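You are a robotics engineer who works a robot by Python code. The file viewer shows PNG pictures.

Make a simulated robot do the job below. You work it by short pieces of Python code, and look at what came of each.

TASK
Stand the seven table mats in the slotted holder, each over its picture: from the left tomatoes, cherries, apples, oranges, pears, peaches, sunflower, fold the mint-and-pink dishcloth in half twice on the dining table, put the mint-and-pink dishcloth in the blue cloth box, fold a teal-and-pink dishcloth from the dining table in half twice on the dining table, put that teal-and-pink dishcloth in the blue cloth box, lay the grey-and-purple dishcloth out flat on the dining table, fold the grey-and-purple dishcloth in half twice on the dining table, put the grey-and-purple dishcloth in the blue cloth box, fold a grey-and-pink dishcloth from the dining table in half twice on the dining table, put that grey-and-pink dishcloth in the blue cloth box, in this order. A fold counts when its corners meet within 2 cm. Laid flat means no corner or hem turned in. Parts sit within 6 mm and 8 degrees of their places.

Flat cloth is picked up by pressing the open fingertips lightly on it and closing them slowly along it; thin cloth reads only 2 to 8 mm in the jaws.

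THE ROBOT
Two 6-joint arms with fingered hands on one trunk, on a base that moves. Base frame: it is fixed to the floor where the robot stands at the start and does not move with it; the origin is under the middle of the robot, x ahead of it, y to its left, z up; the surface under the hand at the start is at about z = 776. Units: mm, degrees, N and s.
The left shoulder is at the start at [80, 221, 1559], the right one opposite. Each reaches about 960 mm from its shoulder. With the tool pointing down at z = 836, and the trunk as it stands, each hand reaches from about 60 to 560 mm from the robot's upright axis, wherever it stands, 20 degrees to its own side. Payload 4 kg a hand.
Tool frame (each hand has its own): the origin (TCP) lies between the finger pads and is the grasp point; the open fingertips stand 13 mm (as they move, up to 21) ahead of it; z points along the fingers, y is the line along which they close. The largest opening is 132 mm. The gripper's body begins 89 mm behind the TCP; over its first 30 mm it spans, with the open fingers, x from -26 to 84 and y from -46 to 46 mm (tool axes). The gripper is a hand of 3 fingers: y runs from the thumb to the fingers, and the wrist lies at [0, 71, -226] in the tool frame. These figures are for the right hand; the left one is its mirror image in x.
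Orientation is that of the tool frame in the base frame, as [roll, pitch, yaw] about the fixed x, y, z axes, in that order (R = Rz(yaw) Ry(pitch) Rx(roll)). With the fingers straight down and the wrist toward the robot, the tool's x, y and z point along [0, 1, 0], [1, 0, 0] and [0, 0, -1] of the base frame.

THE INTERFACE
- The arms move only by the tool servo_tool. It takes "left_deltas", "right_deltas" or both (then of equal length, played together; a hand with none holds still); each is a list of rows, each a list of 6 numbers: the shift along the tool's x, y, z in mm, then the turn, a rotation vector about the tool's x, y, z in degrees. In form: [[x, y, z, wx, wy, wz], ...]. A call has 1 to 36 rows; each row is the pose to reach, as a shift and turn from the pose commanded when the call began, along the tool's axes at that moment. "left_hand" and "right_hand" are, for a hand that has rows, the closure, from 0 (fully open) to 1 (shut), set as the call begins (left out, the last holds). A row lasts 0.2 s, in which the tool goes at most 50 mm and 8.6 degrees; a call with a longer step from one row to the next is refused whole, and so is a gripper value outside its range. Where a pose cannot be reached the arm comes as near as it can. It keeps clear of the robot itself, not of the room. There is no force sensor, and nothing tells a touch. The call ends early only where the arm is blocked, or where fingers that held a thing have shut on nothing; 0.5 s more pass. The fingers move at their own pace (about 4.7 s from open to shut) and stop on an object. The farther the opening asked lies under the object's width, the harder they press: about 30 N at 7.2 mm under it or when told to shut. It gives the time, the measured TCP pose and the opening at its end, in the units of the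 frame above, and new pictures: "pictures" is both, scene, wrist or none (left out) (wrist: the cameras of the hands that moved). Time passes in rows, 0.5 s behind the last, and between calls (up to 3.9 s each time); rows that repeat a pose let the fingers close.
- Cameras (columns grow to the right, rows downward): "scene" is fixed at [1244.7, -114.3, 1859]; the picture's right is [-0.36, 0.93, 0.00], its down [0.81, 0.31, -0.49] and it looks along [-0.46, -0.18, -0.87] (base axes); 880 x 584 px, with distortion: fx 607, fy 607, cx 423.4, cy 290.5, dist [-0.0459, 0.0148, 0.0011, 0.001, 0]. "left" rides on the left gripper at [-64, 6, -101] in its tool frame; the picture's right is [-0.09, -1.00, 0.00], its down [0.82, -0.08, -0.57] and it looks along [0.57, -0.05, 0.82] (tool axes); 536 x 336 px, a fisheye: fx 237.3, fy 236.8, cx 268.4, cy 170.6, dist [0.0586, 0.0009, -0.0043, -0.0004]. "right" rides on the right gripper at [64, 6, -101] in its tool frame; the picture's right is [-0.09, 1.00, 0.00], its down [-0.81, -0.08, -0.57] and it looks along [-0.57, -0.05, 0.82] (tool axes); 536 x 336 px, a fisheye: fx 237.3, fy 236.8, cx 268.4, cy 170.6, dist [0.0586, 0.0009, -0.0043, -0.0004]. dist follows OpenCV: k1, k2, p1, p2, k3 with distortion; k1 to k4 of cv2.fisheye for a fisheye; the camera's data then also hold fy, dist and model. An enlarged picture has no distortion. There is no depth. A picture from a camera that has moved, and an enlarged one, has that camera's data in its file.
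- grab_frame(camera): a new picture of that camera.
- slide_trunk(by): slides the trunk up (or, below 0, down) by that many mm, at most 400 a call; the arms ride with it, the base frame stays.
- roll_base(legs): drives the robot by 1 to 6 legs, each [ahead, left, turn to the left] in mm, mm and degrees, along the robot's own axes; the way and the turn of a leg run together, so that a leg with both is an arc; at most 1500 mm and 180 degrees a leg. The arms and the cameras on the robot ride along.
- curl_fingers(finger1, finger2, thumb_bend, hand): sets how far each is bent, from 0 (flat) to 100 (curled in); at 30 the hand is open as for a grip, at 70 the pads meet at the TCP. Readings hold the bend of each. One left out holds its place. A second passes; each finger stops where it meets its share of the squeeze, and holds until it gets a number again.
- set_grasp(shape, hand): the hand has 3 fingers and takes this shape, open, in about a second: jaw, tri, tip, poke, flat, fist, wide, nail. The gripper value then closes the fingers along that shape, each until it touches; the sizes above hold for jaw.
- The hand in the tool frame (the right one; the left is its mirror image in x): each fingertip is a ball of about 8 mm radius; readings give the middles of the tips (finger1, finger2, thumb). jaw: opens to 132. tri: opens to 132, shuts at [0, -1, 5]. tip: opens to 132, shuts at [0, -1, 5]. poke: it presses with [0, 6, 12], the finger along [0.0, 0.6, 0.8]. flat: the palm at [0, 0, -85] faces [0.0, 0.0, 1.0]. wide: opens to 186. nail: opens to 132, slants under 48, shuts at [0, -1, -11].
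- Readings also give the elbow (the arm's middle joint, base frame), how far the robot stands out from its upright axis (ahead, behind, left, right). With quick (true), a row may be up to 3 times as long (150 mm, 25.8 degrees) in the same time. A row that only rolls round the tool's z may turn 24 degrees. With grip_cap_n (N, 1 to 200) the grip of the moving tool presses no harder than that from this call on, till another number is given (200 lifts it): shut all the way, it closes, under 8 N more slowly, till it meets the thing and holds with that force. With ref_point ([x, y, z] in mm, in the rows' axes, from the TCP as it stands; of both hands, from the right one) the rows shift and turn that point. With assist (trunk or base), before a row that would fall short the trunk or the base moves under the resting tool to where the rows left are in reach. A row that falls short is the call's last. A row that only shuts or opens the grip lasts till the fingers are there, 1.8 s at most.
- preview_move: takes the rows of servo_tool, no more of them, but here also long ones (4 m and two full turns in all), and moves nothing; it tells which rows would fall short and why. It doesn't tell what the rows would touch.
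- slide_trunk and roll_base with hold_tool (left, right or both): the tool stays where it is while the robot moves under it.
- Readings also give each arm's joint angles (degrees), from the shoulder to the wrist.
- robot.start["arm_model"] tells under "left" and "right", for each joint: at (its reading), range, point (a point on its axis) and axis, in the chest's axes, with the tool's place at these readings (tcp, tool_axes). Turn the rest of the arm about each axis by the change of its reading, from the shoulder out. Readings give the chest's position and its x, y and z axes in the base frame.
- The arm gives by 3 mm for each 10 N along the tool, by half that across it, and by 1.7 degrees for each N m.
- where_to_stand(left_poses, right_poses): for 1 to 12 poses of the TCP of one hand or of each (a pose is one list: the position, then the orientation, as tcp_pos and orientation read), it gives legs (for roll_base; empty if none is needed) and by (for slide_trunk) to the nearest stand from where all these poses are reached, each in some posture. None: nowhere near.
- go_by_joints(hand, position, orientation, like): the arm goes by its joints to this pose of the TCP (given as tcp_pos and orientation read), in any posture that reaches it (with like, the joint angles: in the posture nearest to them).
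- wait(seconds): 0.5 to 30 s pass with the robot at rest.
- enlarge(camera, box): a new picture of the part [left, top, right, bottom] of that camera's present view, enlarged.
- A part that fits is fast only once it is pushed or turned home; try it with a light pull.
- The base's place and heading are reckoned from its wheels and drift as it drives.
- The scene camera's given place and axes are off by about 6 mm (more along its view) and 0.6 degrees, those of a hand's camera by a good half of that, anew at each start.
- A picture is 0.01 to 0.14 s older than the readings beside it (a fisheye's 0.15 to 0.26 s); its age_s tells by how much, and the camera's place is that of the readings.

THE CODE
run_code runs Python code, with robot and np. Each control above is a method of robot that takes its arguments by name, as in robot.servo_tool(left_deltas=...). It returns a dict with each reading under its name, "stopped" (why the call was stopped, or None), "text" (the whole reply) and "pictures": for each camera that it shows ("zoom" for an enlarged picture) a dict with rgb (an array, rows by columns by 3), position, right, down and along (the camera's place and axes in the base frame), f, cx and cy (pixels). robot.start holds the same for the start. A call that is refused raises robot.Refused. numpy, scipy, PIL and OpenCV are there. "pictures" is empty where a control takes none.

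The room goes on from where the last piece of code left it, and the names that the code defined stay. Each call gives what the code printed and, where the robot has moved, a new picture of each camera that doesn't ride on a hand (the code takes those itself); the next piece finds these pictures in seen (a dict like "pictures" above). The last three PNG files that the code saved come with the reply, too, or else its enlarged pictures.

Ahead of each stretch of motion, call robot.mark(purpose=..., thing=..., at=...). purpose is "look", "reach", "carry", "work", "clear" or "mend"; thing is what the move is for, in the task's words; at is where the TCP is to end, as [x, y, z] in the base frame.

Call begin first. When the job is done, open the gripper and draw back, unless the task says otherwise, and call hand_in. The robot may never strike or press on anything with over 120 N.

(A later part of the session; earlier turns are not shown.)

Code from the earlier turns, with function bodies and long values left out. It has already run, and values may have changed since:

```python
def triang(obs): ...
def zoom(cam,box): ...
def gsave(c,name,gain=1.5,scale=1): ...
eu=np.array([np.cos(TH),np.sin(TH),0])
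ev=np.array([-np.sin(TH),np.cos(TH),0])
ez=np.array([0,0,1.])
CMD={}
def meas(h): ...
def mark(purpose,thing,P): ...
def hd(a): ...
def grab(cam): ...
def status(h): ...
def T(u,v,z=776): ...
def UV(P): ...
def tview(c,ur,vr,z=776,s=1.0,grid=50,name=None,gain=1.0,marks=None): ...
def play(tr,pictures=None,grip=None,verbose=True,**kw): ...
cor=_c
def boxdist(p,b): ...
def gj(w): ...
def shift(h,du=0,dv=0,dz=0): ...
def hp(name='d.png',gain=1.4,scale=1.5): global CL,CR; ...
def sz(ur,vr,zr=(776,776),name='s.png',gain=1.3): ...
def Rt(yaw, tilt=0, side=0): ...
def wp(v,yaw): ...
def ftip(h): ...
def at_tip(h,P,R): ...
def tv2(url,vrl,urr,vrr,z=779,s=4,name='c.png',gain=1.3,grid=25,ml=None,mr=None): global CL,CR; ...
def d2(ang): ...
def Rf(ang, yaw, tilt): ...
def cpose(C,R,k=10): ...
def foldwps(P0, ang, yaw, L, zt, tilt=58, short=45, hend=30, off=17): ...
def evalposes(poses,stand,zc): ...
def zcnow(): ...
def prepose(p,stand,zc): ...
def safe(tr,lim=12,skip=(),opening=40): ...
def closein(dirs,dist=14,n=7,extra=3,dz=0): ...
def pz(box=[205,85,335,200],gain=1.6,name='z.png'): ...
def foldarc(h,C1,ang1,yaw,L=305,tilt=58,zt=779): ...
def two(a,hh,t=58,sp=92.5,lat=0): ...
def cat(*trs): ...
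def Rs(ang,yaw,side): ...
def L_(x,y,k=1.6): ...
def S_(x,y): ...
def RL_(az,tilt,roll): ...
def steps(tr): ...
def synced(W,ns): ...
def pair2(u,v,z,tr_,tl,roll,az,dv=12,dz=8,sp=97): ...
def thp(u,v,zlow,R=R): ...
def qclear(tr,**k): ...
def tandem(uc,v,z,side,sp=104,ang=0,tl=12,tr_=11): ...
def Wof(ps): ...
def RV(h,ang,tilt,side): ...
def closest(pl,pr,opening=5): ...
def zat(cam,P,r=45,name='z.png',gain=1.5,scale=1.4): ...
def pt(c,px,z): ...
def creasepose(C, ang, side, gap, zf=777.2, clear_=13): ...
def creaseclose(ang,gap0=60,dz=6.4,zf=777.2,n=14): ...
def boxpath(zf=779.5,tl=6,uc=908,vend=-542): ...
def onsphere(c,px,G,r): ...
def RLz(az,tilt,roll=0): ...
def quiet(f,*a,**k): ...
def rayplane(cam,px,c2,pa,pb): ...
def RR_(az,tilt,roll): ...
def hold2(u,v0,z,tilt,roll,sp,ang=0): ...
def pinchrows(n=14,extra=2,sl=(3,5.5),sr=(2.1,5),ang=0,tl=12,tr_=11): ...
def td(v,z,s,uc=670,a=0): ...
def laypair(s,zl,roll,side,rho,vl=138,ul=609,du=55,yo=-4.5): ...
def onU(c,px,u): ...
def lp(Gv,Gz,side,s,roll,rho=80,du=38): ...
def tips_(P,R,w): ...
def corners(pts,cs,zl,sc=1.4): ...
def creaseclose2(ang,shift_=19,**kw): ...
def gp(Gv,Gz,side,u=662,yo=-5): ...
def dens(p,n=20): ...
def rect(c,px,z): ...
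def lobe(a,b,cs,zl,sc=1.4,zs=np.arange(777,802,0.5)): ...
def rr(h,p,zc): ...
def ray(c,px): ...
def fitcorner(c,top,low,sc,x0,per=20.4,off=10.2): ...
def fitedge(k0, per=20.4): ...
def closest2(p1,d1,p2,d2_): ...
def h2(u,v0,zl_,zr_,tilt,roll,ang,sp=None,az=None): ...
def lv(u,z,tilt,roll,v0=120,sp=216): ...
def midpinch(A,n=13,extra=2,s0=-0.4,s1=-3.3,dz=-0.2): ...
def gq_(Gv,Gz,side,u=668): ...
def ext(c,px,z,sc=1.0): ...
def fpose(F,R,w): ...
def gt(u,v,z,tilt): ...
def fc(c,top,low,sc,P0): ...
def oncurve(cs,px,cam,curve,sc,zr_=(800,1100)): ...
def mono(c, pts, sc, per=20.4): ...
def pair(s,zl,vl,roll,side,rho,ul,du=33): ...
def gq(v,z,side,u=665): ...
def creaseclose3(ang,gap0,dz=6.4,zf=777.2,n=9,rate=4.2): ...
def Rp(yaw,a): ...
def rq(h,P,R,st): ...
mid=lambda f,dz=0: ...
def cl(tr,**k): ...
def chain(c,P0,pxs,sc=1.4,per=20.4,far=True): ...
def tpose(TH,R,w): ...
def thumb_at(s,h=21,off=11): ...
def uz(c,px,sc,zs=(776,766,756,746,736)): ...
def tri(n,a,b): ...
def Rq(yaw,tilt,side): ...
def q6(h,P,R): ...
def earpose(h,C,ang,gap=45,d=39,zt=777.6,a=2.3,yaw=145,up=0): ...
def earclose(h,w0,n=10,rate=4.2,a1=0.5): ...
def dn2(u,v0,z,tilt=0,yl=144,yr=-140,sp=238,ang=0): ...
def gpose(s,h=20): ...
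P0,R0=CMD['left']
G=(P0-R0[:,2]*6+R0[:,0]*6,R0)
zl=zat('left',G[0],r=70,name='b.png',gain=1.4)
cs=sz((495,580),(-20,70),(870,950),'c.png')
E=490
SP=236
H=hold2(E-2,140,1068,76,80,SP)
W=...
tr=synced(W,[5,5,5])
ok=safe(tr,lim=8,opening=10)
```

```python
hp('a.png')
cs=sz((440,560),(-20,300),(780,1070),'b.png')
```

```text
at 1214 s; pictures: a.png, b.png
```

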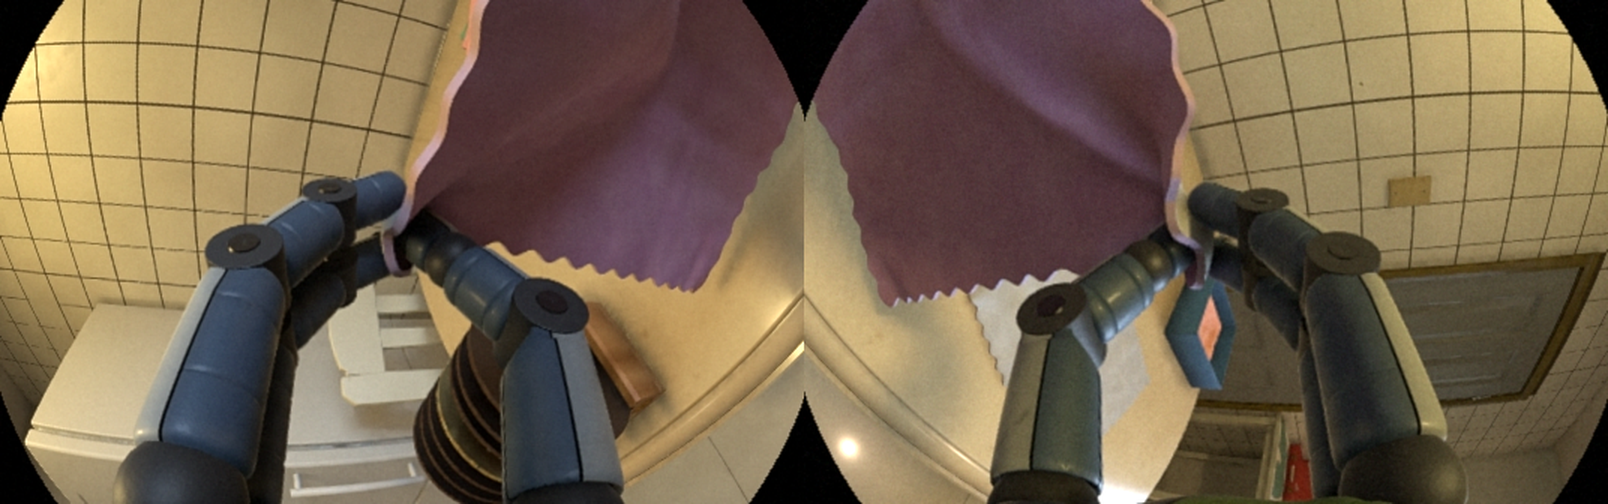

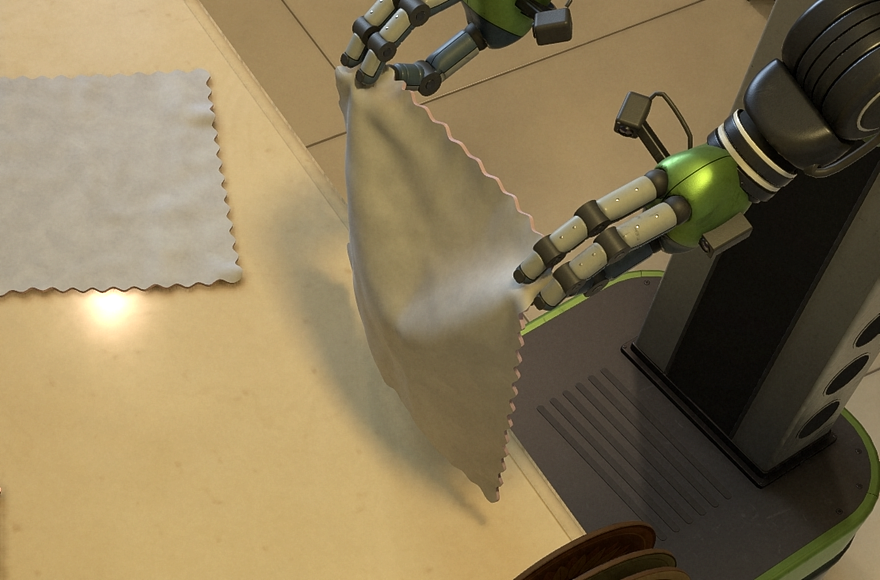

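```python
SP=240
ps=[hold2(E+du,140,z,t,r,SP) for du,z,t,r in [(-14,1040,76,80),(25,1014,75,79),(55,992,74,78),(100,947,72,76),(138,905,70,74)]]
tr=synced(Wof(ps),[2,2,2,3,3]); ok=safe(tr,lim=8,opening=10); print(ok)
if ok: play(tr)
hp('a.png')
cs=sz((460,660),(-20,300),(776,900),'b.png'); tview(cs,(440,700),(-40,320),778,2.4,name='c.png',gain=1.3);
```

```text
clear: {'col left': 46}
True
left at [627.7 260.9 905. ] err [-0.3  0.9  0. ] ang [-0.1 -0.2  0.1] w 0.0 t 1217.4
right at [627.7  19.6 905.7] err [-0.3 -0.4  0.7] ang [-0.3  0.2 -0.1] w 0.0 t 1217.4
at 1217 s; pictures: scene, a.png, b.png, c.png
```

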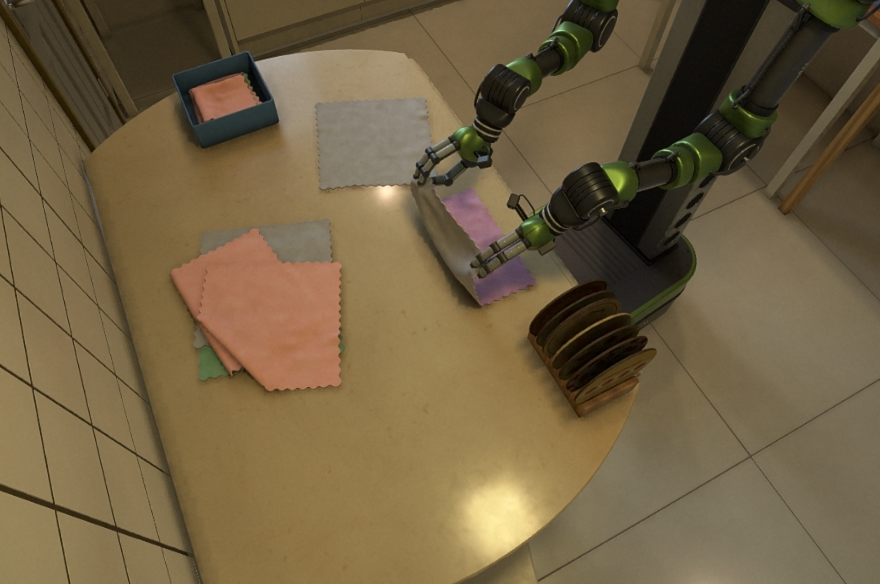

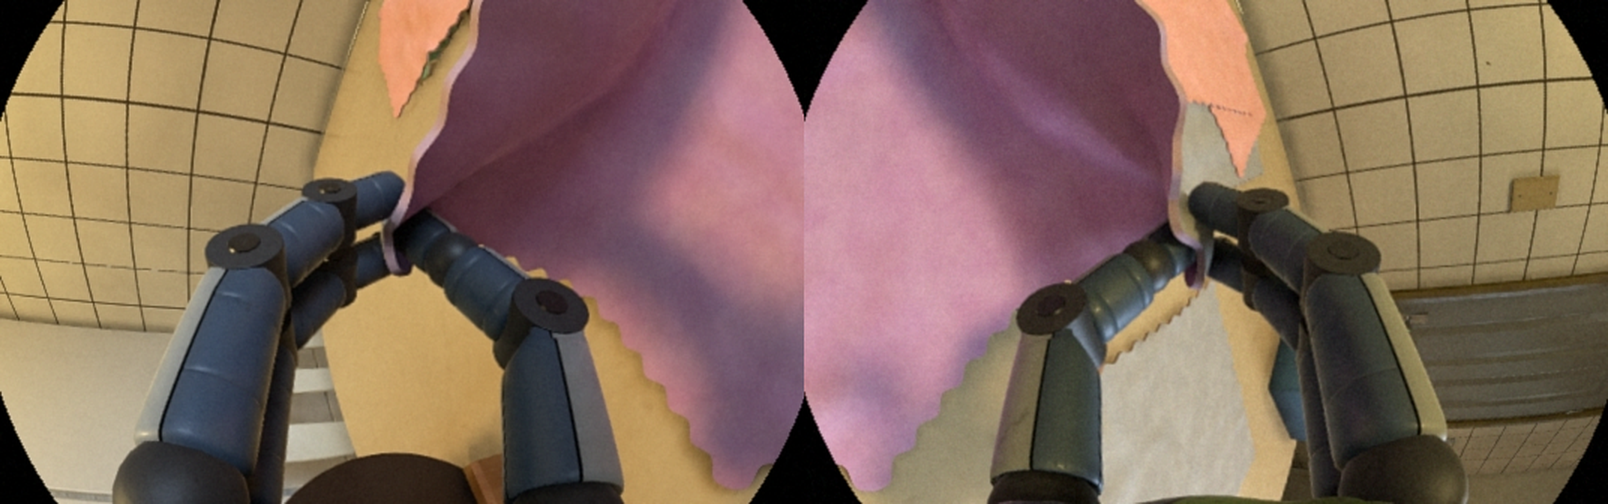

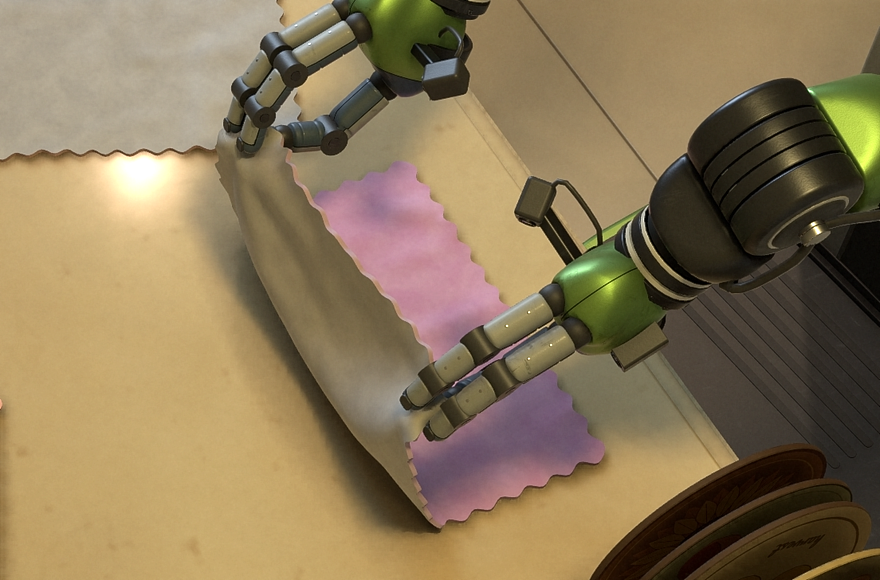

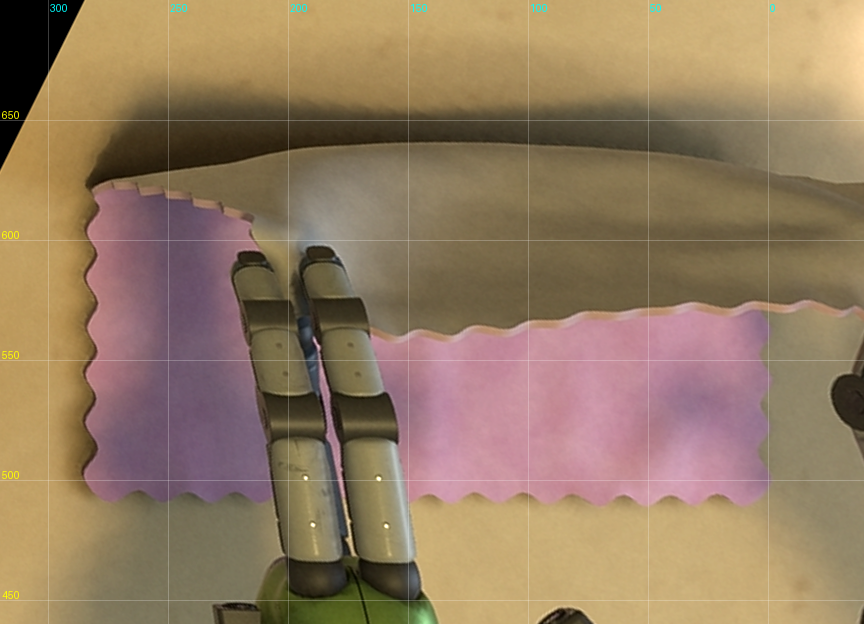

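```python
cs=sz((600,630),(0,240),(895,910),'b.png')
zl=zoom('left',[215,0,375,190]); gsave(zl,'a.png',1.4,1.4); zl=cor(zl,'left')
zr=zoom('right',[160,0,320,190]); gsave(zr,'c.png',1.4,1.4); zr=cor(zr,'right')
```

```text
at 1217 s; pictures: b.png, a.png, c.png
```

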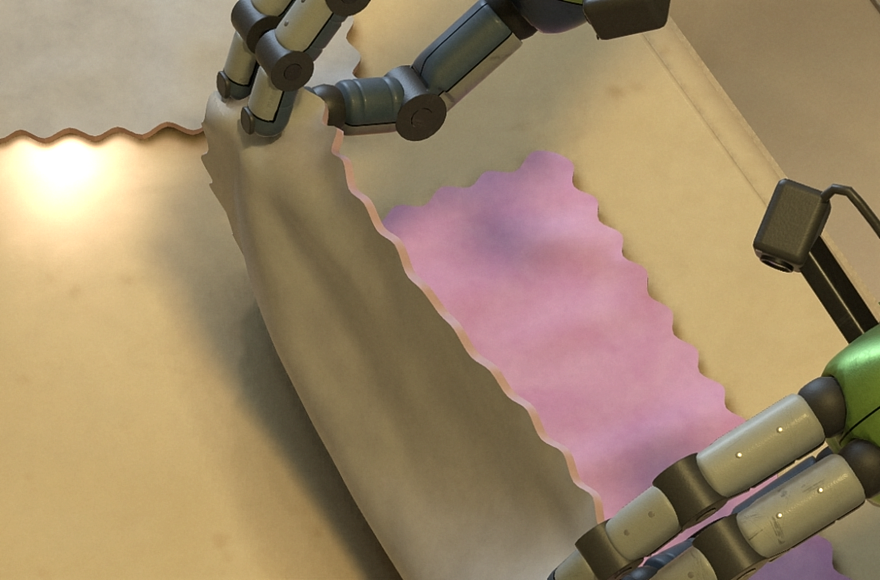

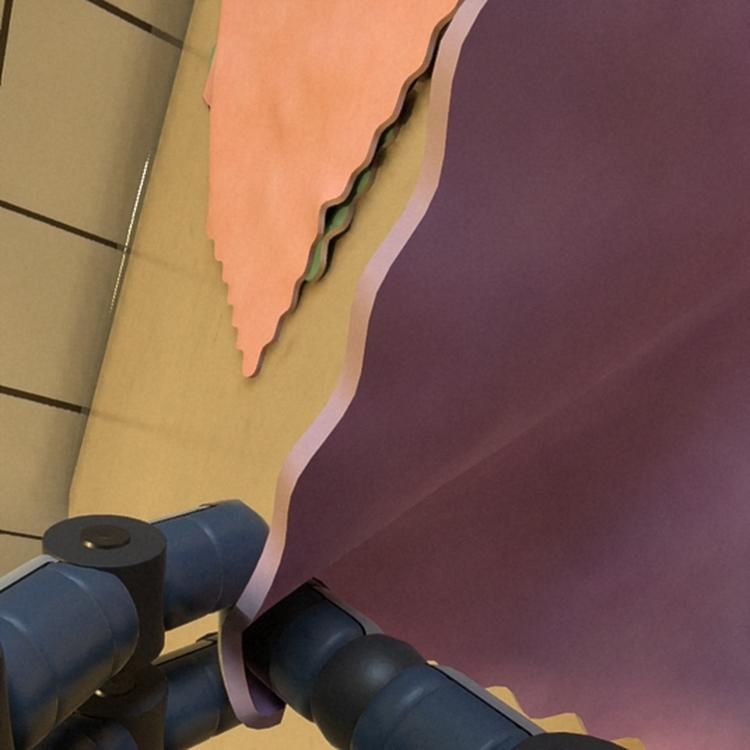

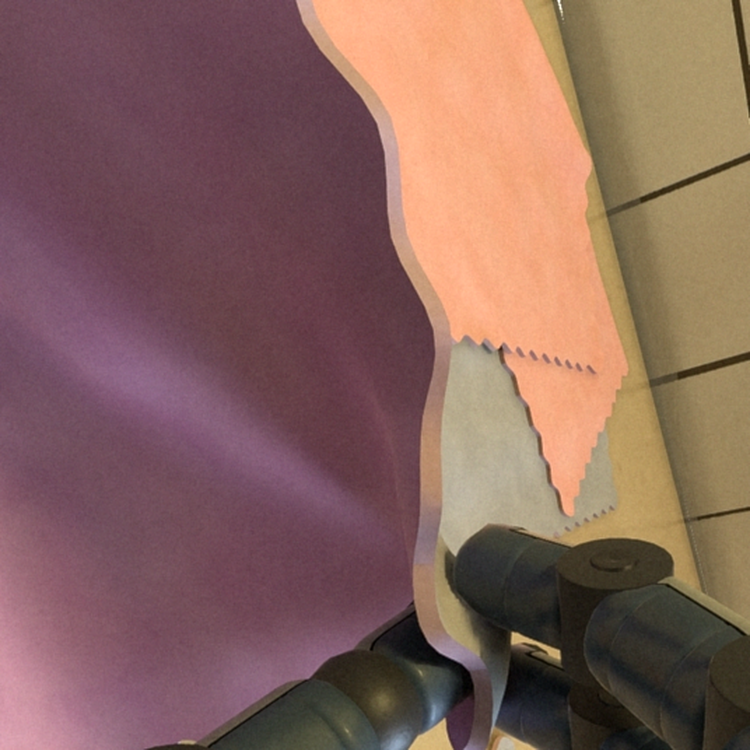

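```python
curR=[(480,700),(465,668),(432,640),(424,590),(430,520),(432,420),(443,335),(420,290),(396,235),(390,150),(375,105),(320,35),(303,0)]
curL=[(240,700),(230,625),(268,575),(288,470),(345,390),(364,290),(428,185),(445,50),(472,0)]
for px in [(326,108),(341,131),(350,168),(372,205),(401,242),(438,297),(464,333),(497,370),(532,408),(570,452),(598,497)]:
    print(px,oncurve(cs,px,zr,curR,1.4,(880,930)),oncurve(cs,px,zl,curL,1.4,(880,930)))
```

```text
(326, 108) (array([615. ,  38.4, 906. ]), 0.7) (array([604.7,  18.9, 880. ]), 14382.5)
(341, 131) (array([618.2,  56. , 914. ]), 1.1) (array([604.7,  30.9, 880. ]), 14382.5)
(350, 168) (array([624.6,  75.4, 918.5]), 1.6) (array([628.9,  83.3, 929.5]), 6596.7)
(372, 205) (array([625.6,  93.9, 919.5]), 1.2) (array([629.5, 100.9, 929.5]), 2936.6)
(401, 242) (array([620.7, 106.7, 911. ]), 84.2) (array([628. , 119.3, 929.5]), 1638.5)
(438, 297) (array([611.9, 119.2, 889.5]), 303.5) (array([627.6, 145.3, 929.5]), 704.6)
(464, 333) (array([607.3, 130.9, 880. ]), 477.0) (array([626.8, 162.4, 929.5]), 366.7)
(497, 370) (array([604.5, 150.1, 880. ]), 811.6) (array([622.2, 177.5, 924.5]), 131.0)
(532, 408) (array([601.3, 169.6, 880. ]), 1425.8) (array([616.5, 192.3, 918. ]), 2.7)
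(570, 452) (array([598.4, 191.6, 880. ]), 2869.6) (array([613.6, 213.1, 917.5]), 1.6)
(598, 497) (array([598.9, 212.1, 880. ]), 6191.2) (array([614. , 232.8, 917.5]), 1.2)
at 1217 s; pictures: none, as the robot has not moved
```

```python
A1=-1.5; V0=139
ps=[hold2(E+du,V0,z,t,r,SP,A1) for du,z,t,r in [(152,886,68,72),(116,858,66,70),(76,834,64,68),(44,818,62,66)]]
tr=synced(Wof(ps),[1,2,2,2]); ok=safe(tr,lim=4,opening=10); print(ok)
if ok: play(tr)
hp('a.png')
cs=sz((470,660),(-20,300),(776,820),'b.png'); tview(cs,(440,700),(-40,320),780,2.4,name='c.png',gain=1.3);
```

```text
clear: {'mats left': 33, 'table left': 15, 'table right': 15}
True
left at [537.  259.3 817.6] err [-0.1  0.3 -0.4] ang [-0.1 -0.1  0.2] w 0.0 t 1219.8
right at [530.3  19.3 818.4] err [-0.6  0.3  0.4] ang [-0.2  0.1 -0.1] w 0.0 t 1219.8
at 1220 s; pictures: scene, a.png, b.png, c.png
```

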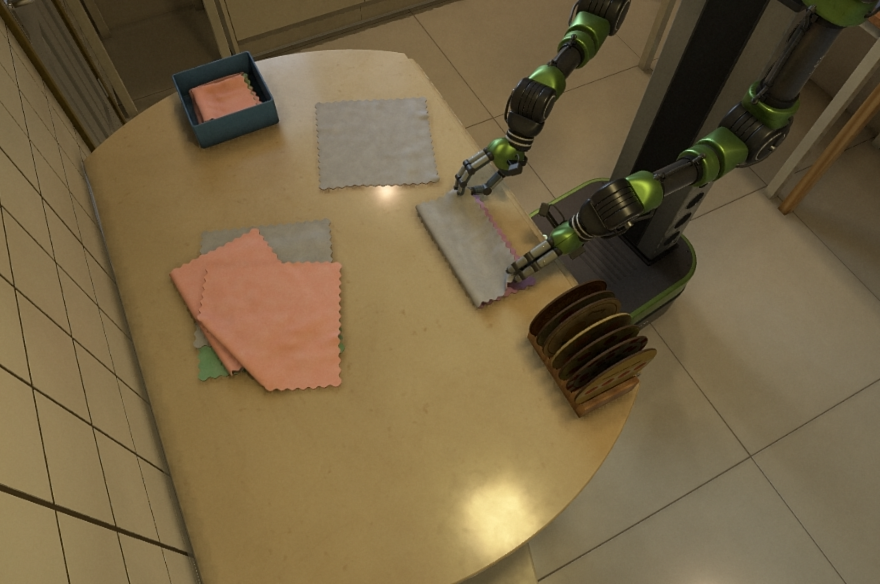

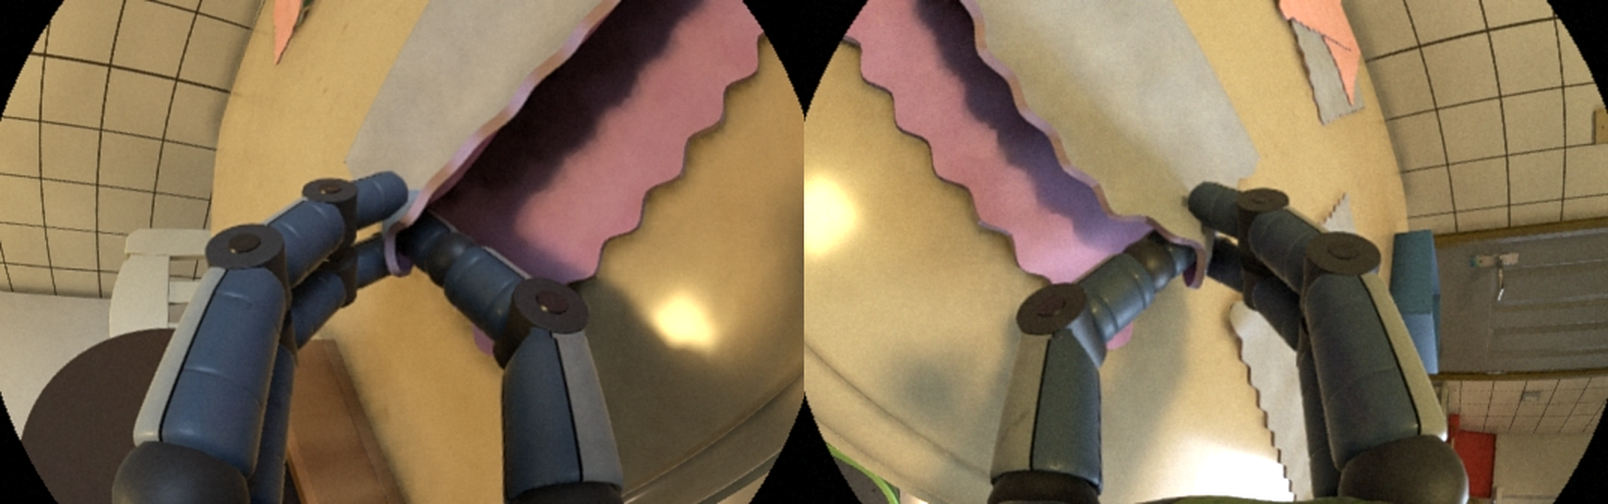

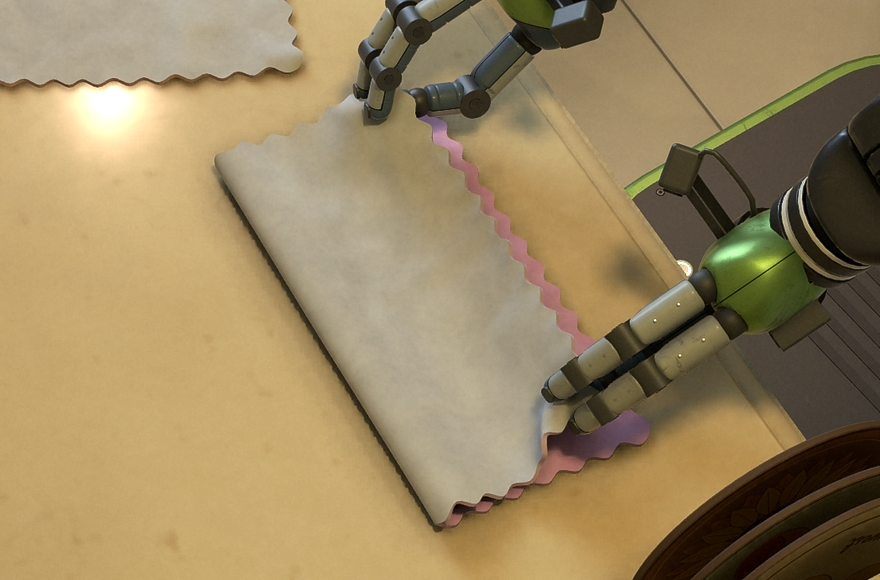

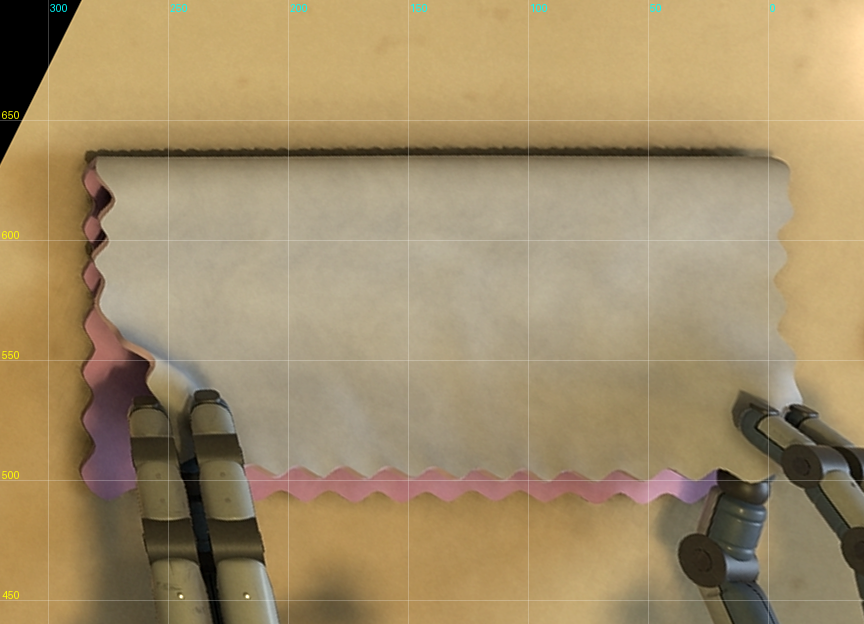

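```python
cs=sz((490,645),(255,290),(776,800),'b.png'); tview(cs,(480,650),(240,300),779,5,grid=10,name='a.png',gain=1.4); tview(cs,(480,650),(240,300),783,5,grid=10,name='c.png',gain=1.4);
```

```text
at 1221 s; pictures: b.png, a.png, c.png
```

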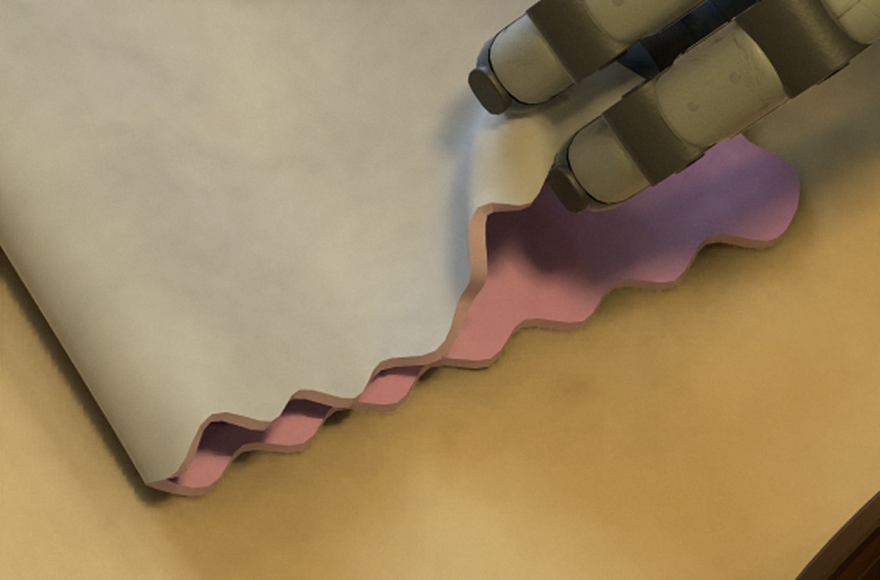

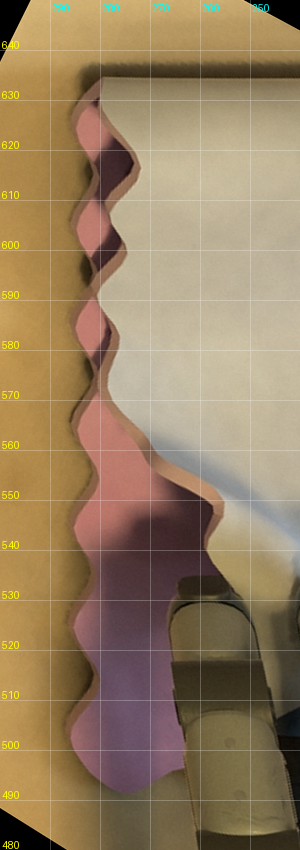

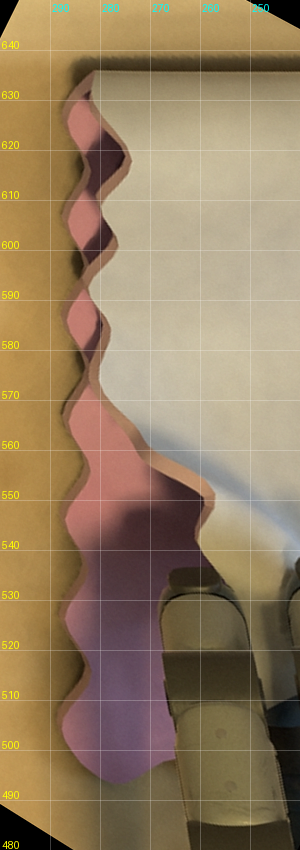

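```python
ps=[hold2(E+35,V0+0.5,812,62,66,SP,A1)]
tr=synced(Wof(ps),[2]); ok=safe(tr,lim=4,opening=10)
if ok: play(tr)
cs=sz((490,645),(255,290),(776,800),'b.png'); tview(cs,(480,650),(240,300),779,5,grid=10,name='a.png',gain=1.4)
cs2=sz((480,650),(-15,120),(776,810),'b.png'); tview(cs2,(480,650),(-30,130),783,5,grid=10,name='c.png',gain=1.4);
```

```text
clear: {'mats left': 45, 'table left': 9, 'table right': 9}
left at [528.2 259.2 812.3] err [ 0.  -0.3  0.3] ang [-0.1 -0.   0.2] w 0.0 t 1221.6
right at [521.7  19.3 812.4] err [-0.2 -0.3  0.4] ang [-0.2  0.1 -0.1] w 0.0 t 1221.6
at 1222 s; pictures: scene, a.png, b.png, c.png
```

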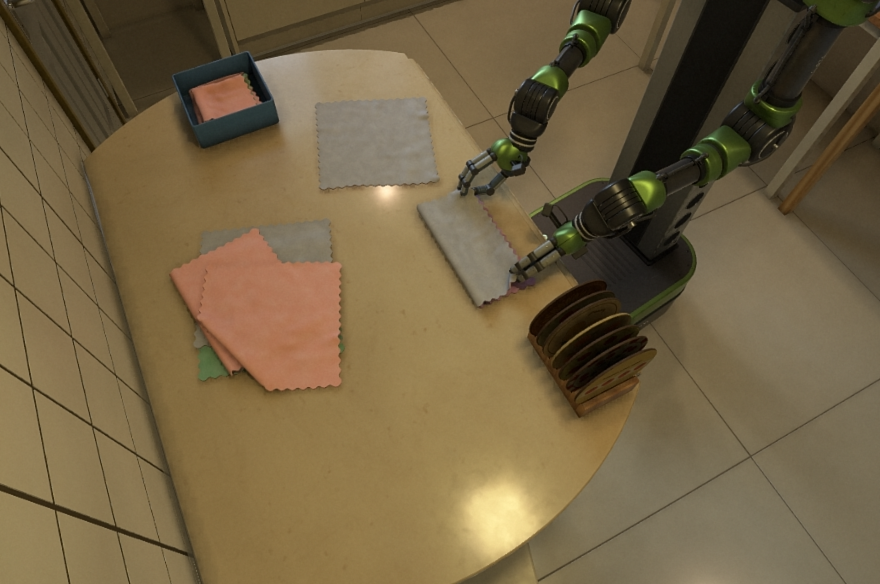

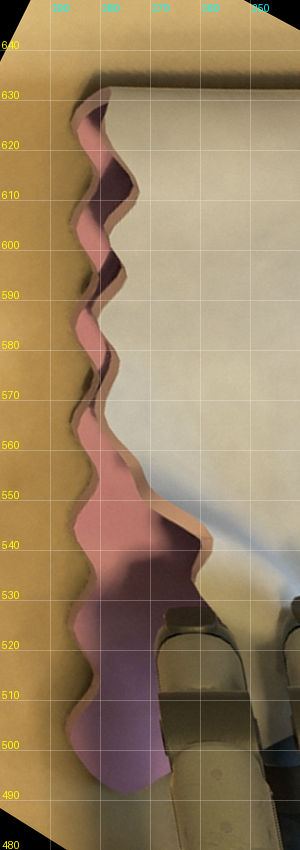

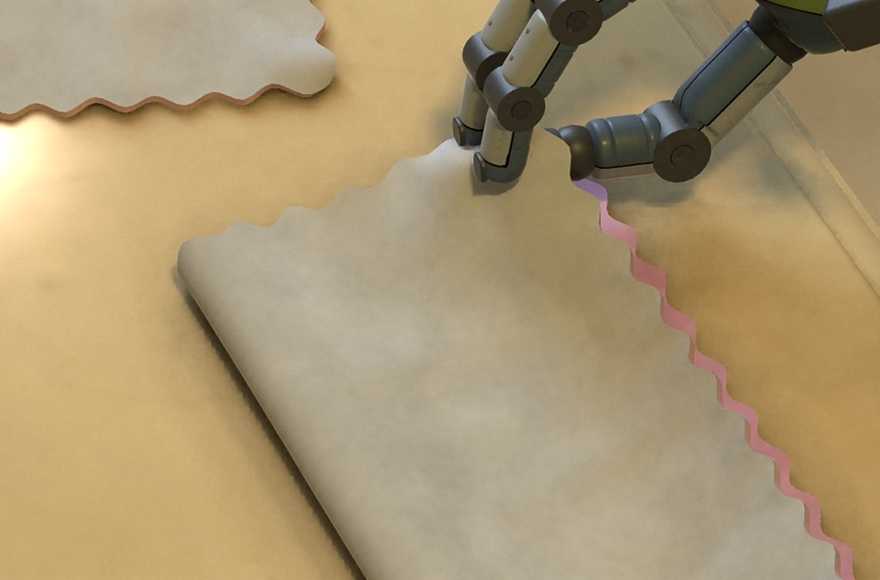

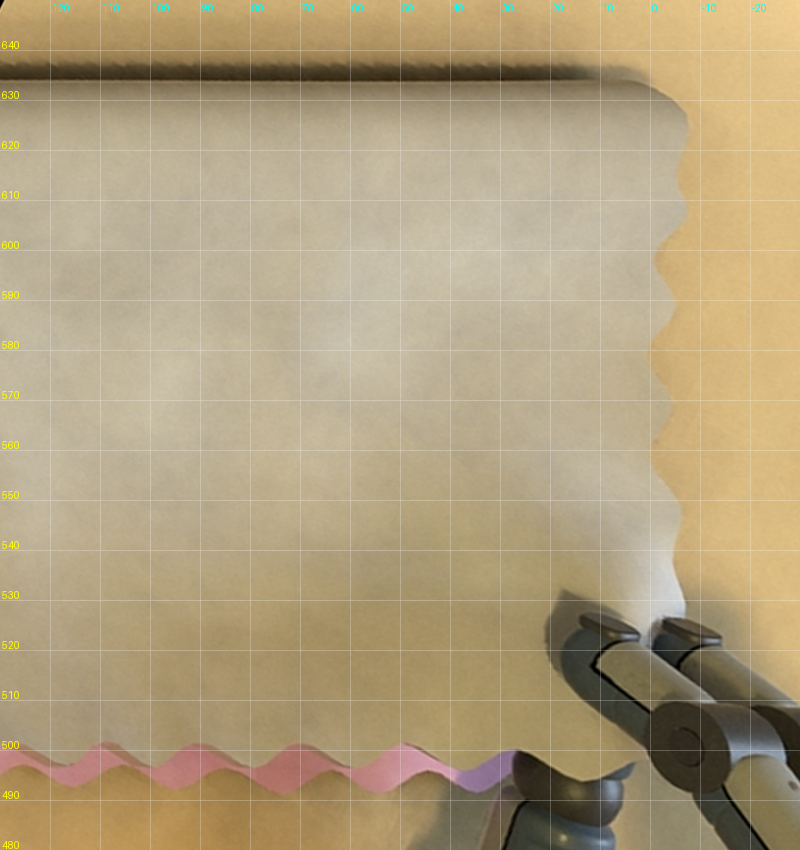

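```python
Pl,Rl=CMD['left']; Pr,Rr=CMD['right']
play({'left':[(Pl-eu*6.5+ev*3,Rl)]*2,'right':[(Pr-eu*8.5+ev*3,Rr)]*2})
cs=sz((490,645),(255,290),(776,800),'b.png'); tview(cs,(480,650),(240,300),781,5,grid=10,name='a.png',gain=1.4)
cs2=sz((480,650),(-15,120),(776,810),'b.png'); tview(cs2,(480,650),(-30,130),783,5,grid=10,name='c.png',gain=1.4);
```

```text
left at [522.1 262.  811.9] err [ 0.4 -0.5 -0.1] ang [-0.1 -0.1  0.2] w 0.0 t 1222.5
right at [513.   22.8 812.1] err [-0.4  0.3  0.1] ang [-0.2  0.1 -0.1] w 0.0 t 1222.5
at 1223 s; pictures: scene, a.png, b.png, c.png
```

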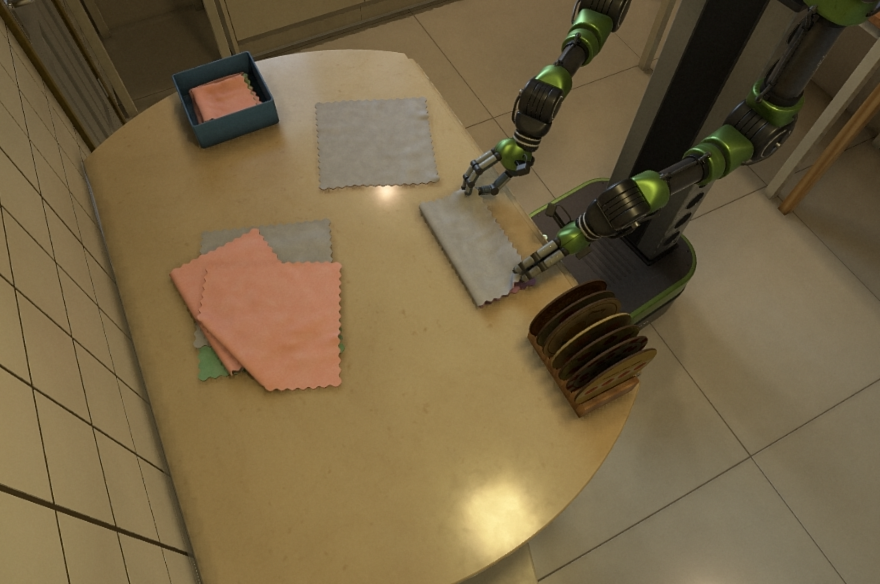

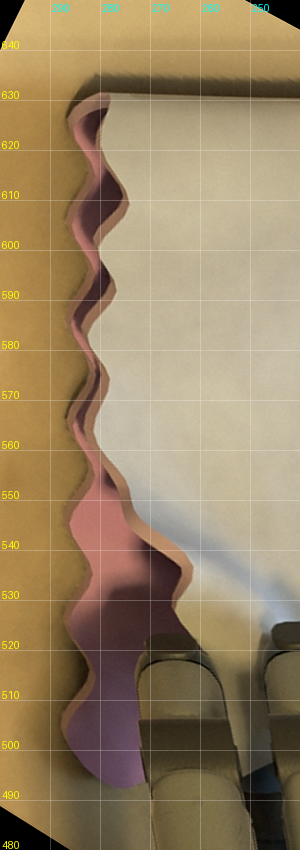

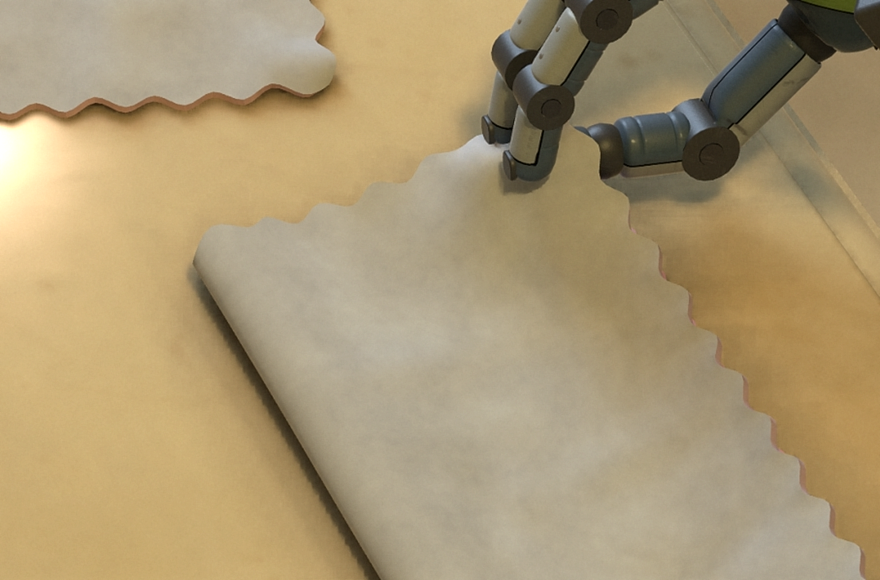

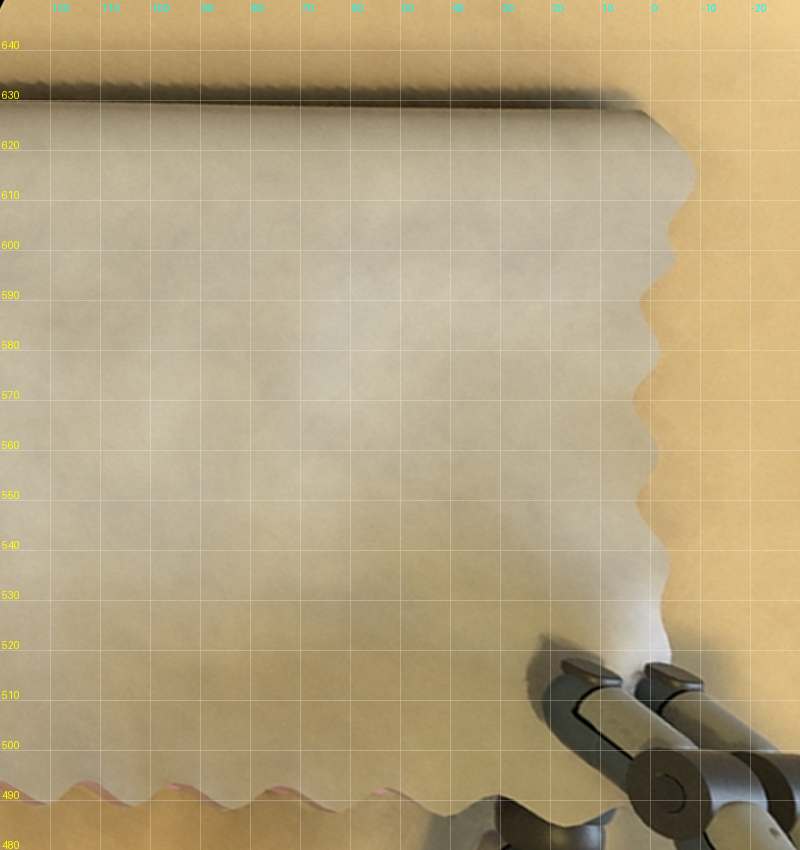

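```python
Pl,Rl=CMD['left']; Pr,Rr=CMD['right']
def rel(P,R): return [(P+ez*(0.6*(i+1)),R) for i in range(4)]+[(P-eu*10+ez*4,R),(P-eu*22+ez*6,R),(P-eu*34+ez*8,R),(P-eu*48+ez*18,R),(P-eu*58+ez*32,R)]
tr={'left':rel(Pl,Rl),'right':rel(Pr,Rr)}
if safe(tr,lim=4,opening=22):
    mark('clear','grey-and-purple dishcloth',tr['right'][-1][0]); play(tr,grip={'left':gj(22),'right':gj(22)})
cs=sz((470,650),(-20,300),(776,790),'b.png'); tview(cs,(460,660),(-30,310),781,2.6,name='c.png',gain=1.3); hp('a.png')
```

```text
clear: {'col left': 34, 'mats left': 49, 'table left': 10, 'table right': 10}
left at [463.1 262.8 844.2] err [-0.5  0.4  0.2] ang [-0.1 -0.   0.2] w 23.5 t 1225.7
right at [454.9  22.4 844.3] err [-0.5 -0.2  0.3] ang [-0.1  0.1 -0.1] w 22.3 t 1225.7
at 1226 s; pictures: scene, b.png, c.png, a.png
```

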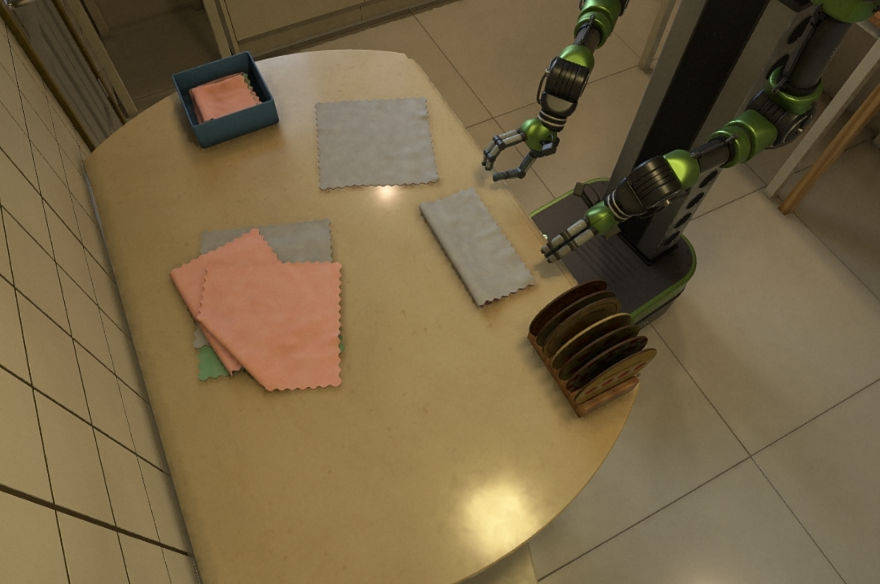

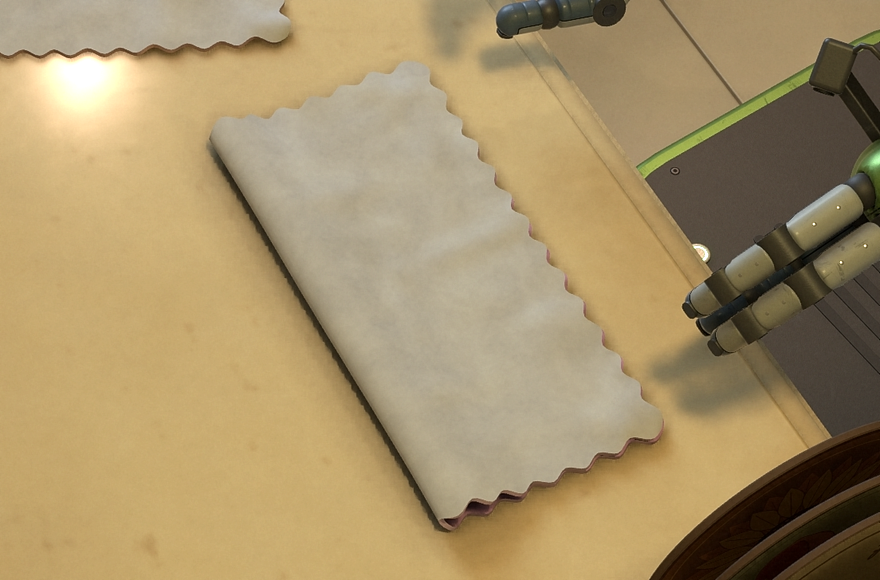

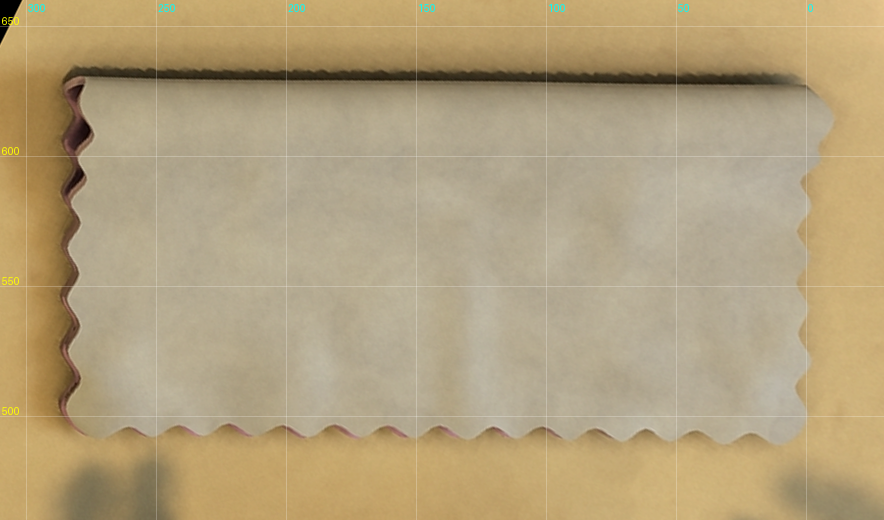

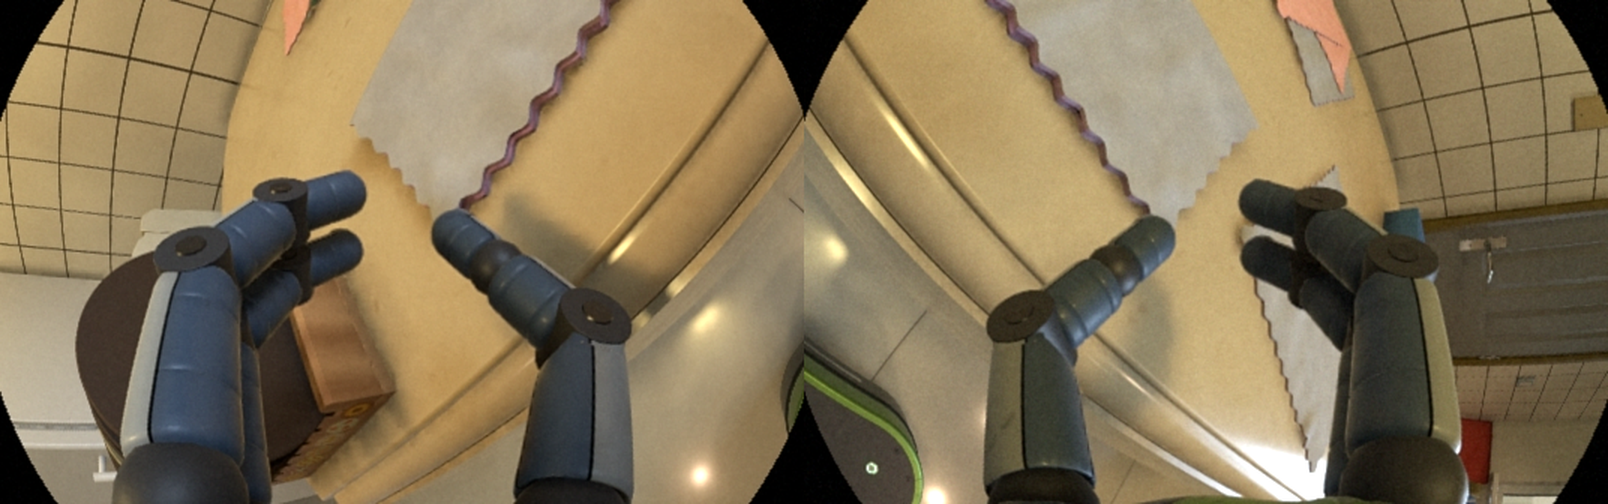

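```python
N=490; A2=-0.6; Pm=T(560.5,140.9,792.9); Rm=Rs(A2,-90,-0.8)
W={'right':[(T(510,80,870),RR_(0,30,30)),(Pm+ez*30,Rm)],'left':[(T(452,255,865),RL_(0,62,30)),(T(448,245,875),RL_(0,62,0))]}
tr=synced(W,[6,6]); ok=safe(tr,lim=10,opening=58); print(ok)
if ok:
    mark('reach','grey-and-purple dishcloth',Pm); play(tr,grip={'left':gj(60),'right':gj(56)})
    CR=grab('right'); tview(CR,(470,660),(-30,310),782,2.6,name='c.png',gain=1.2,grid=20)
```

```text
clear: {'col left': 17, 'mats left': 59, 'table left': 35, 'table right': 38}
True
right at [559.9 140.2 822.9] err [-0.6 -0.7  0. ] ang [ 0.   0.2 -0.1] w 55.4 t 1230.0
left at [447.4 245.8 874.9] err [-0.6  0.8 -0.1] ang [-0.   0.1  0. ] w 59.8 t 1230.0
at 1230 s; pictures: scene, c.png
```

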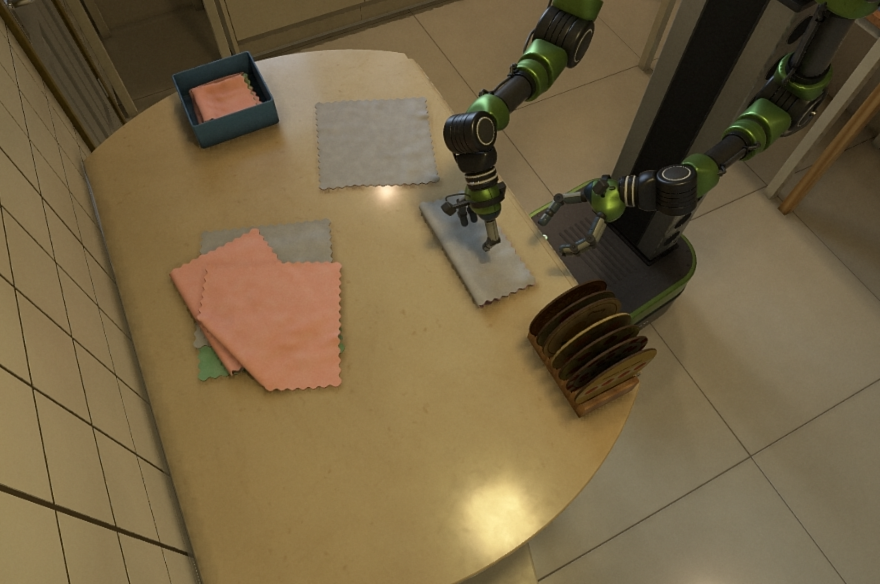

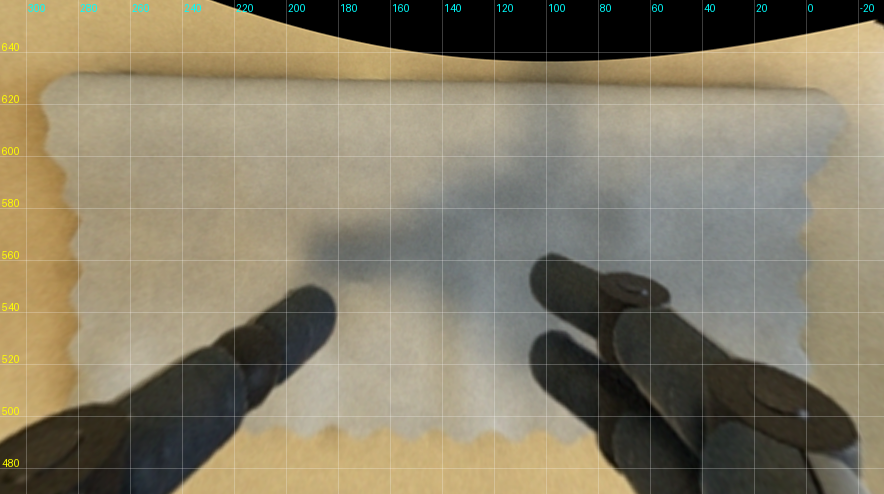

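```python
Pm=T(561,140.6,792.9)
play({'right':[(Pm+ez*12,Rm),(Pm+ez*3,Rm),(Pm,Rm)]}); status('right')
play(midpinch(A2),grip={'right':1},grip_cap_n=7); status('right')
cs=sz((470,650),(-20,300),(776,800),'b.png'); hp('a.png')
```

```text
right at [561.  140.  794.4] err [ 0.  -0.6  1.5] ang [ 0.1  0.3 -0.1] w 55.4 t 1230.9
right tips [[11.9, 36.2, 4.8], [-12.2, 35.6, 5.5], [0.2, -37.2, 4.4]] low z [782.1 781.3 780.5] bend [53.0, 53.0, 53.0]
right at [560.6 140.1 794.6] err [-0.4 -0.5  1.9] ang [-0.   0.  -0.1] w 0.0 t 1233.9
right tips [[11.3, 10.0, 6.0], [-11.8, 9.0, 5.8], [0.2, -9.4, 4.9]] low z [781.2 781.3 780.2] bend [68.0, 69.0, 70.0]
at 1234 s; pictures: scene, b.png, a.png
```

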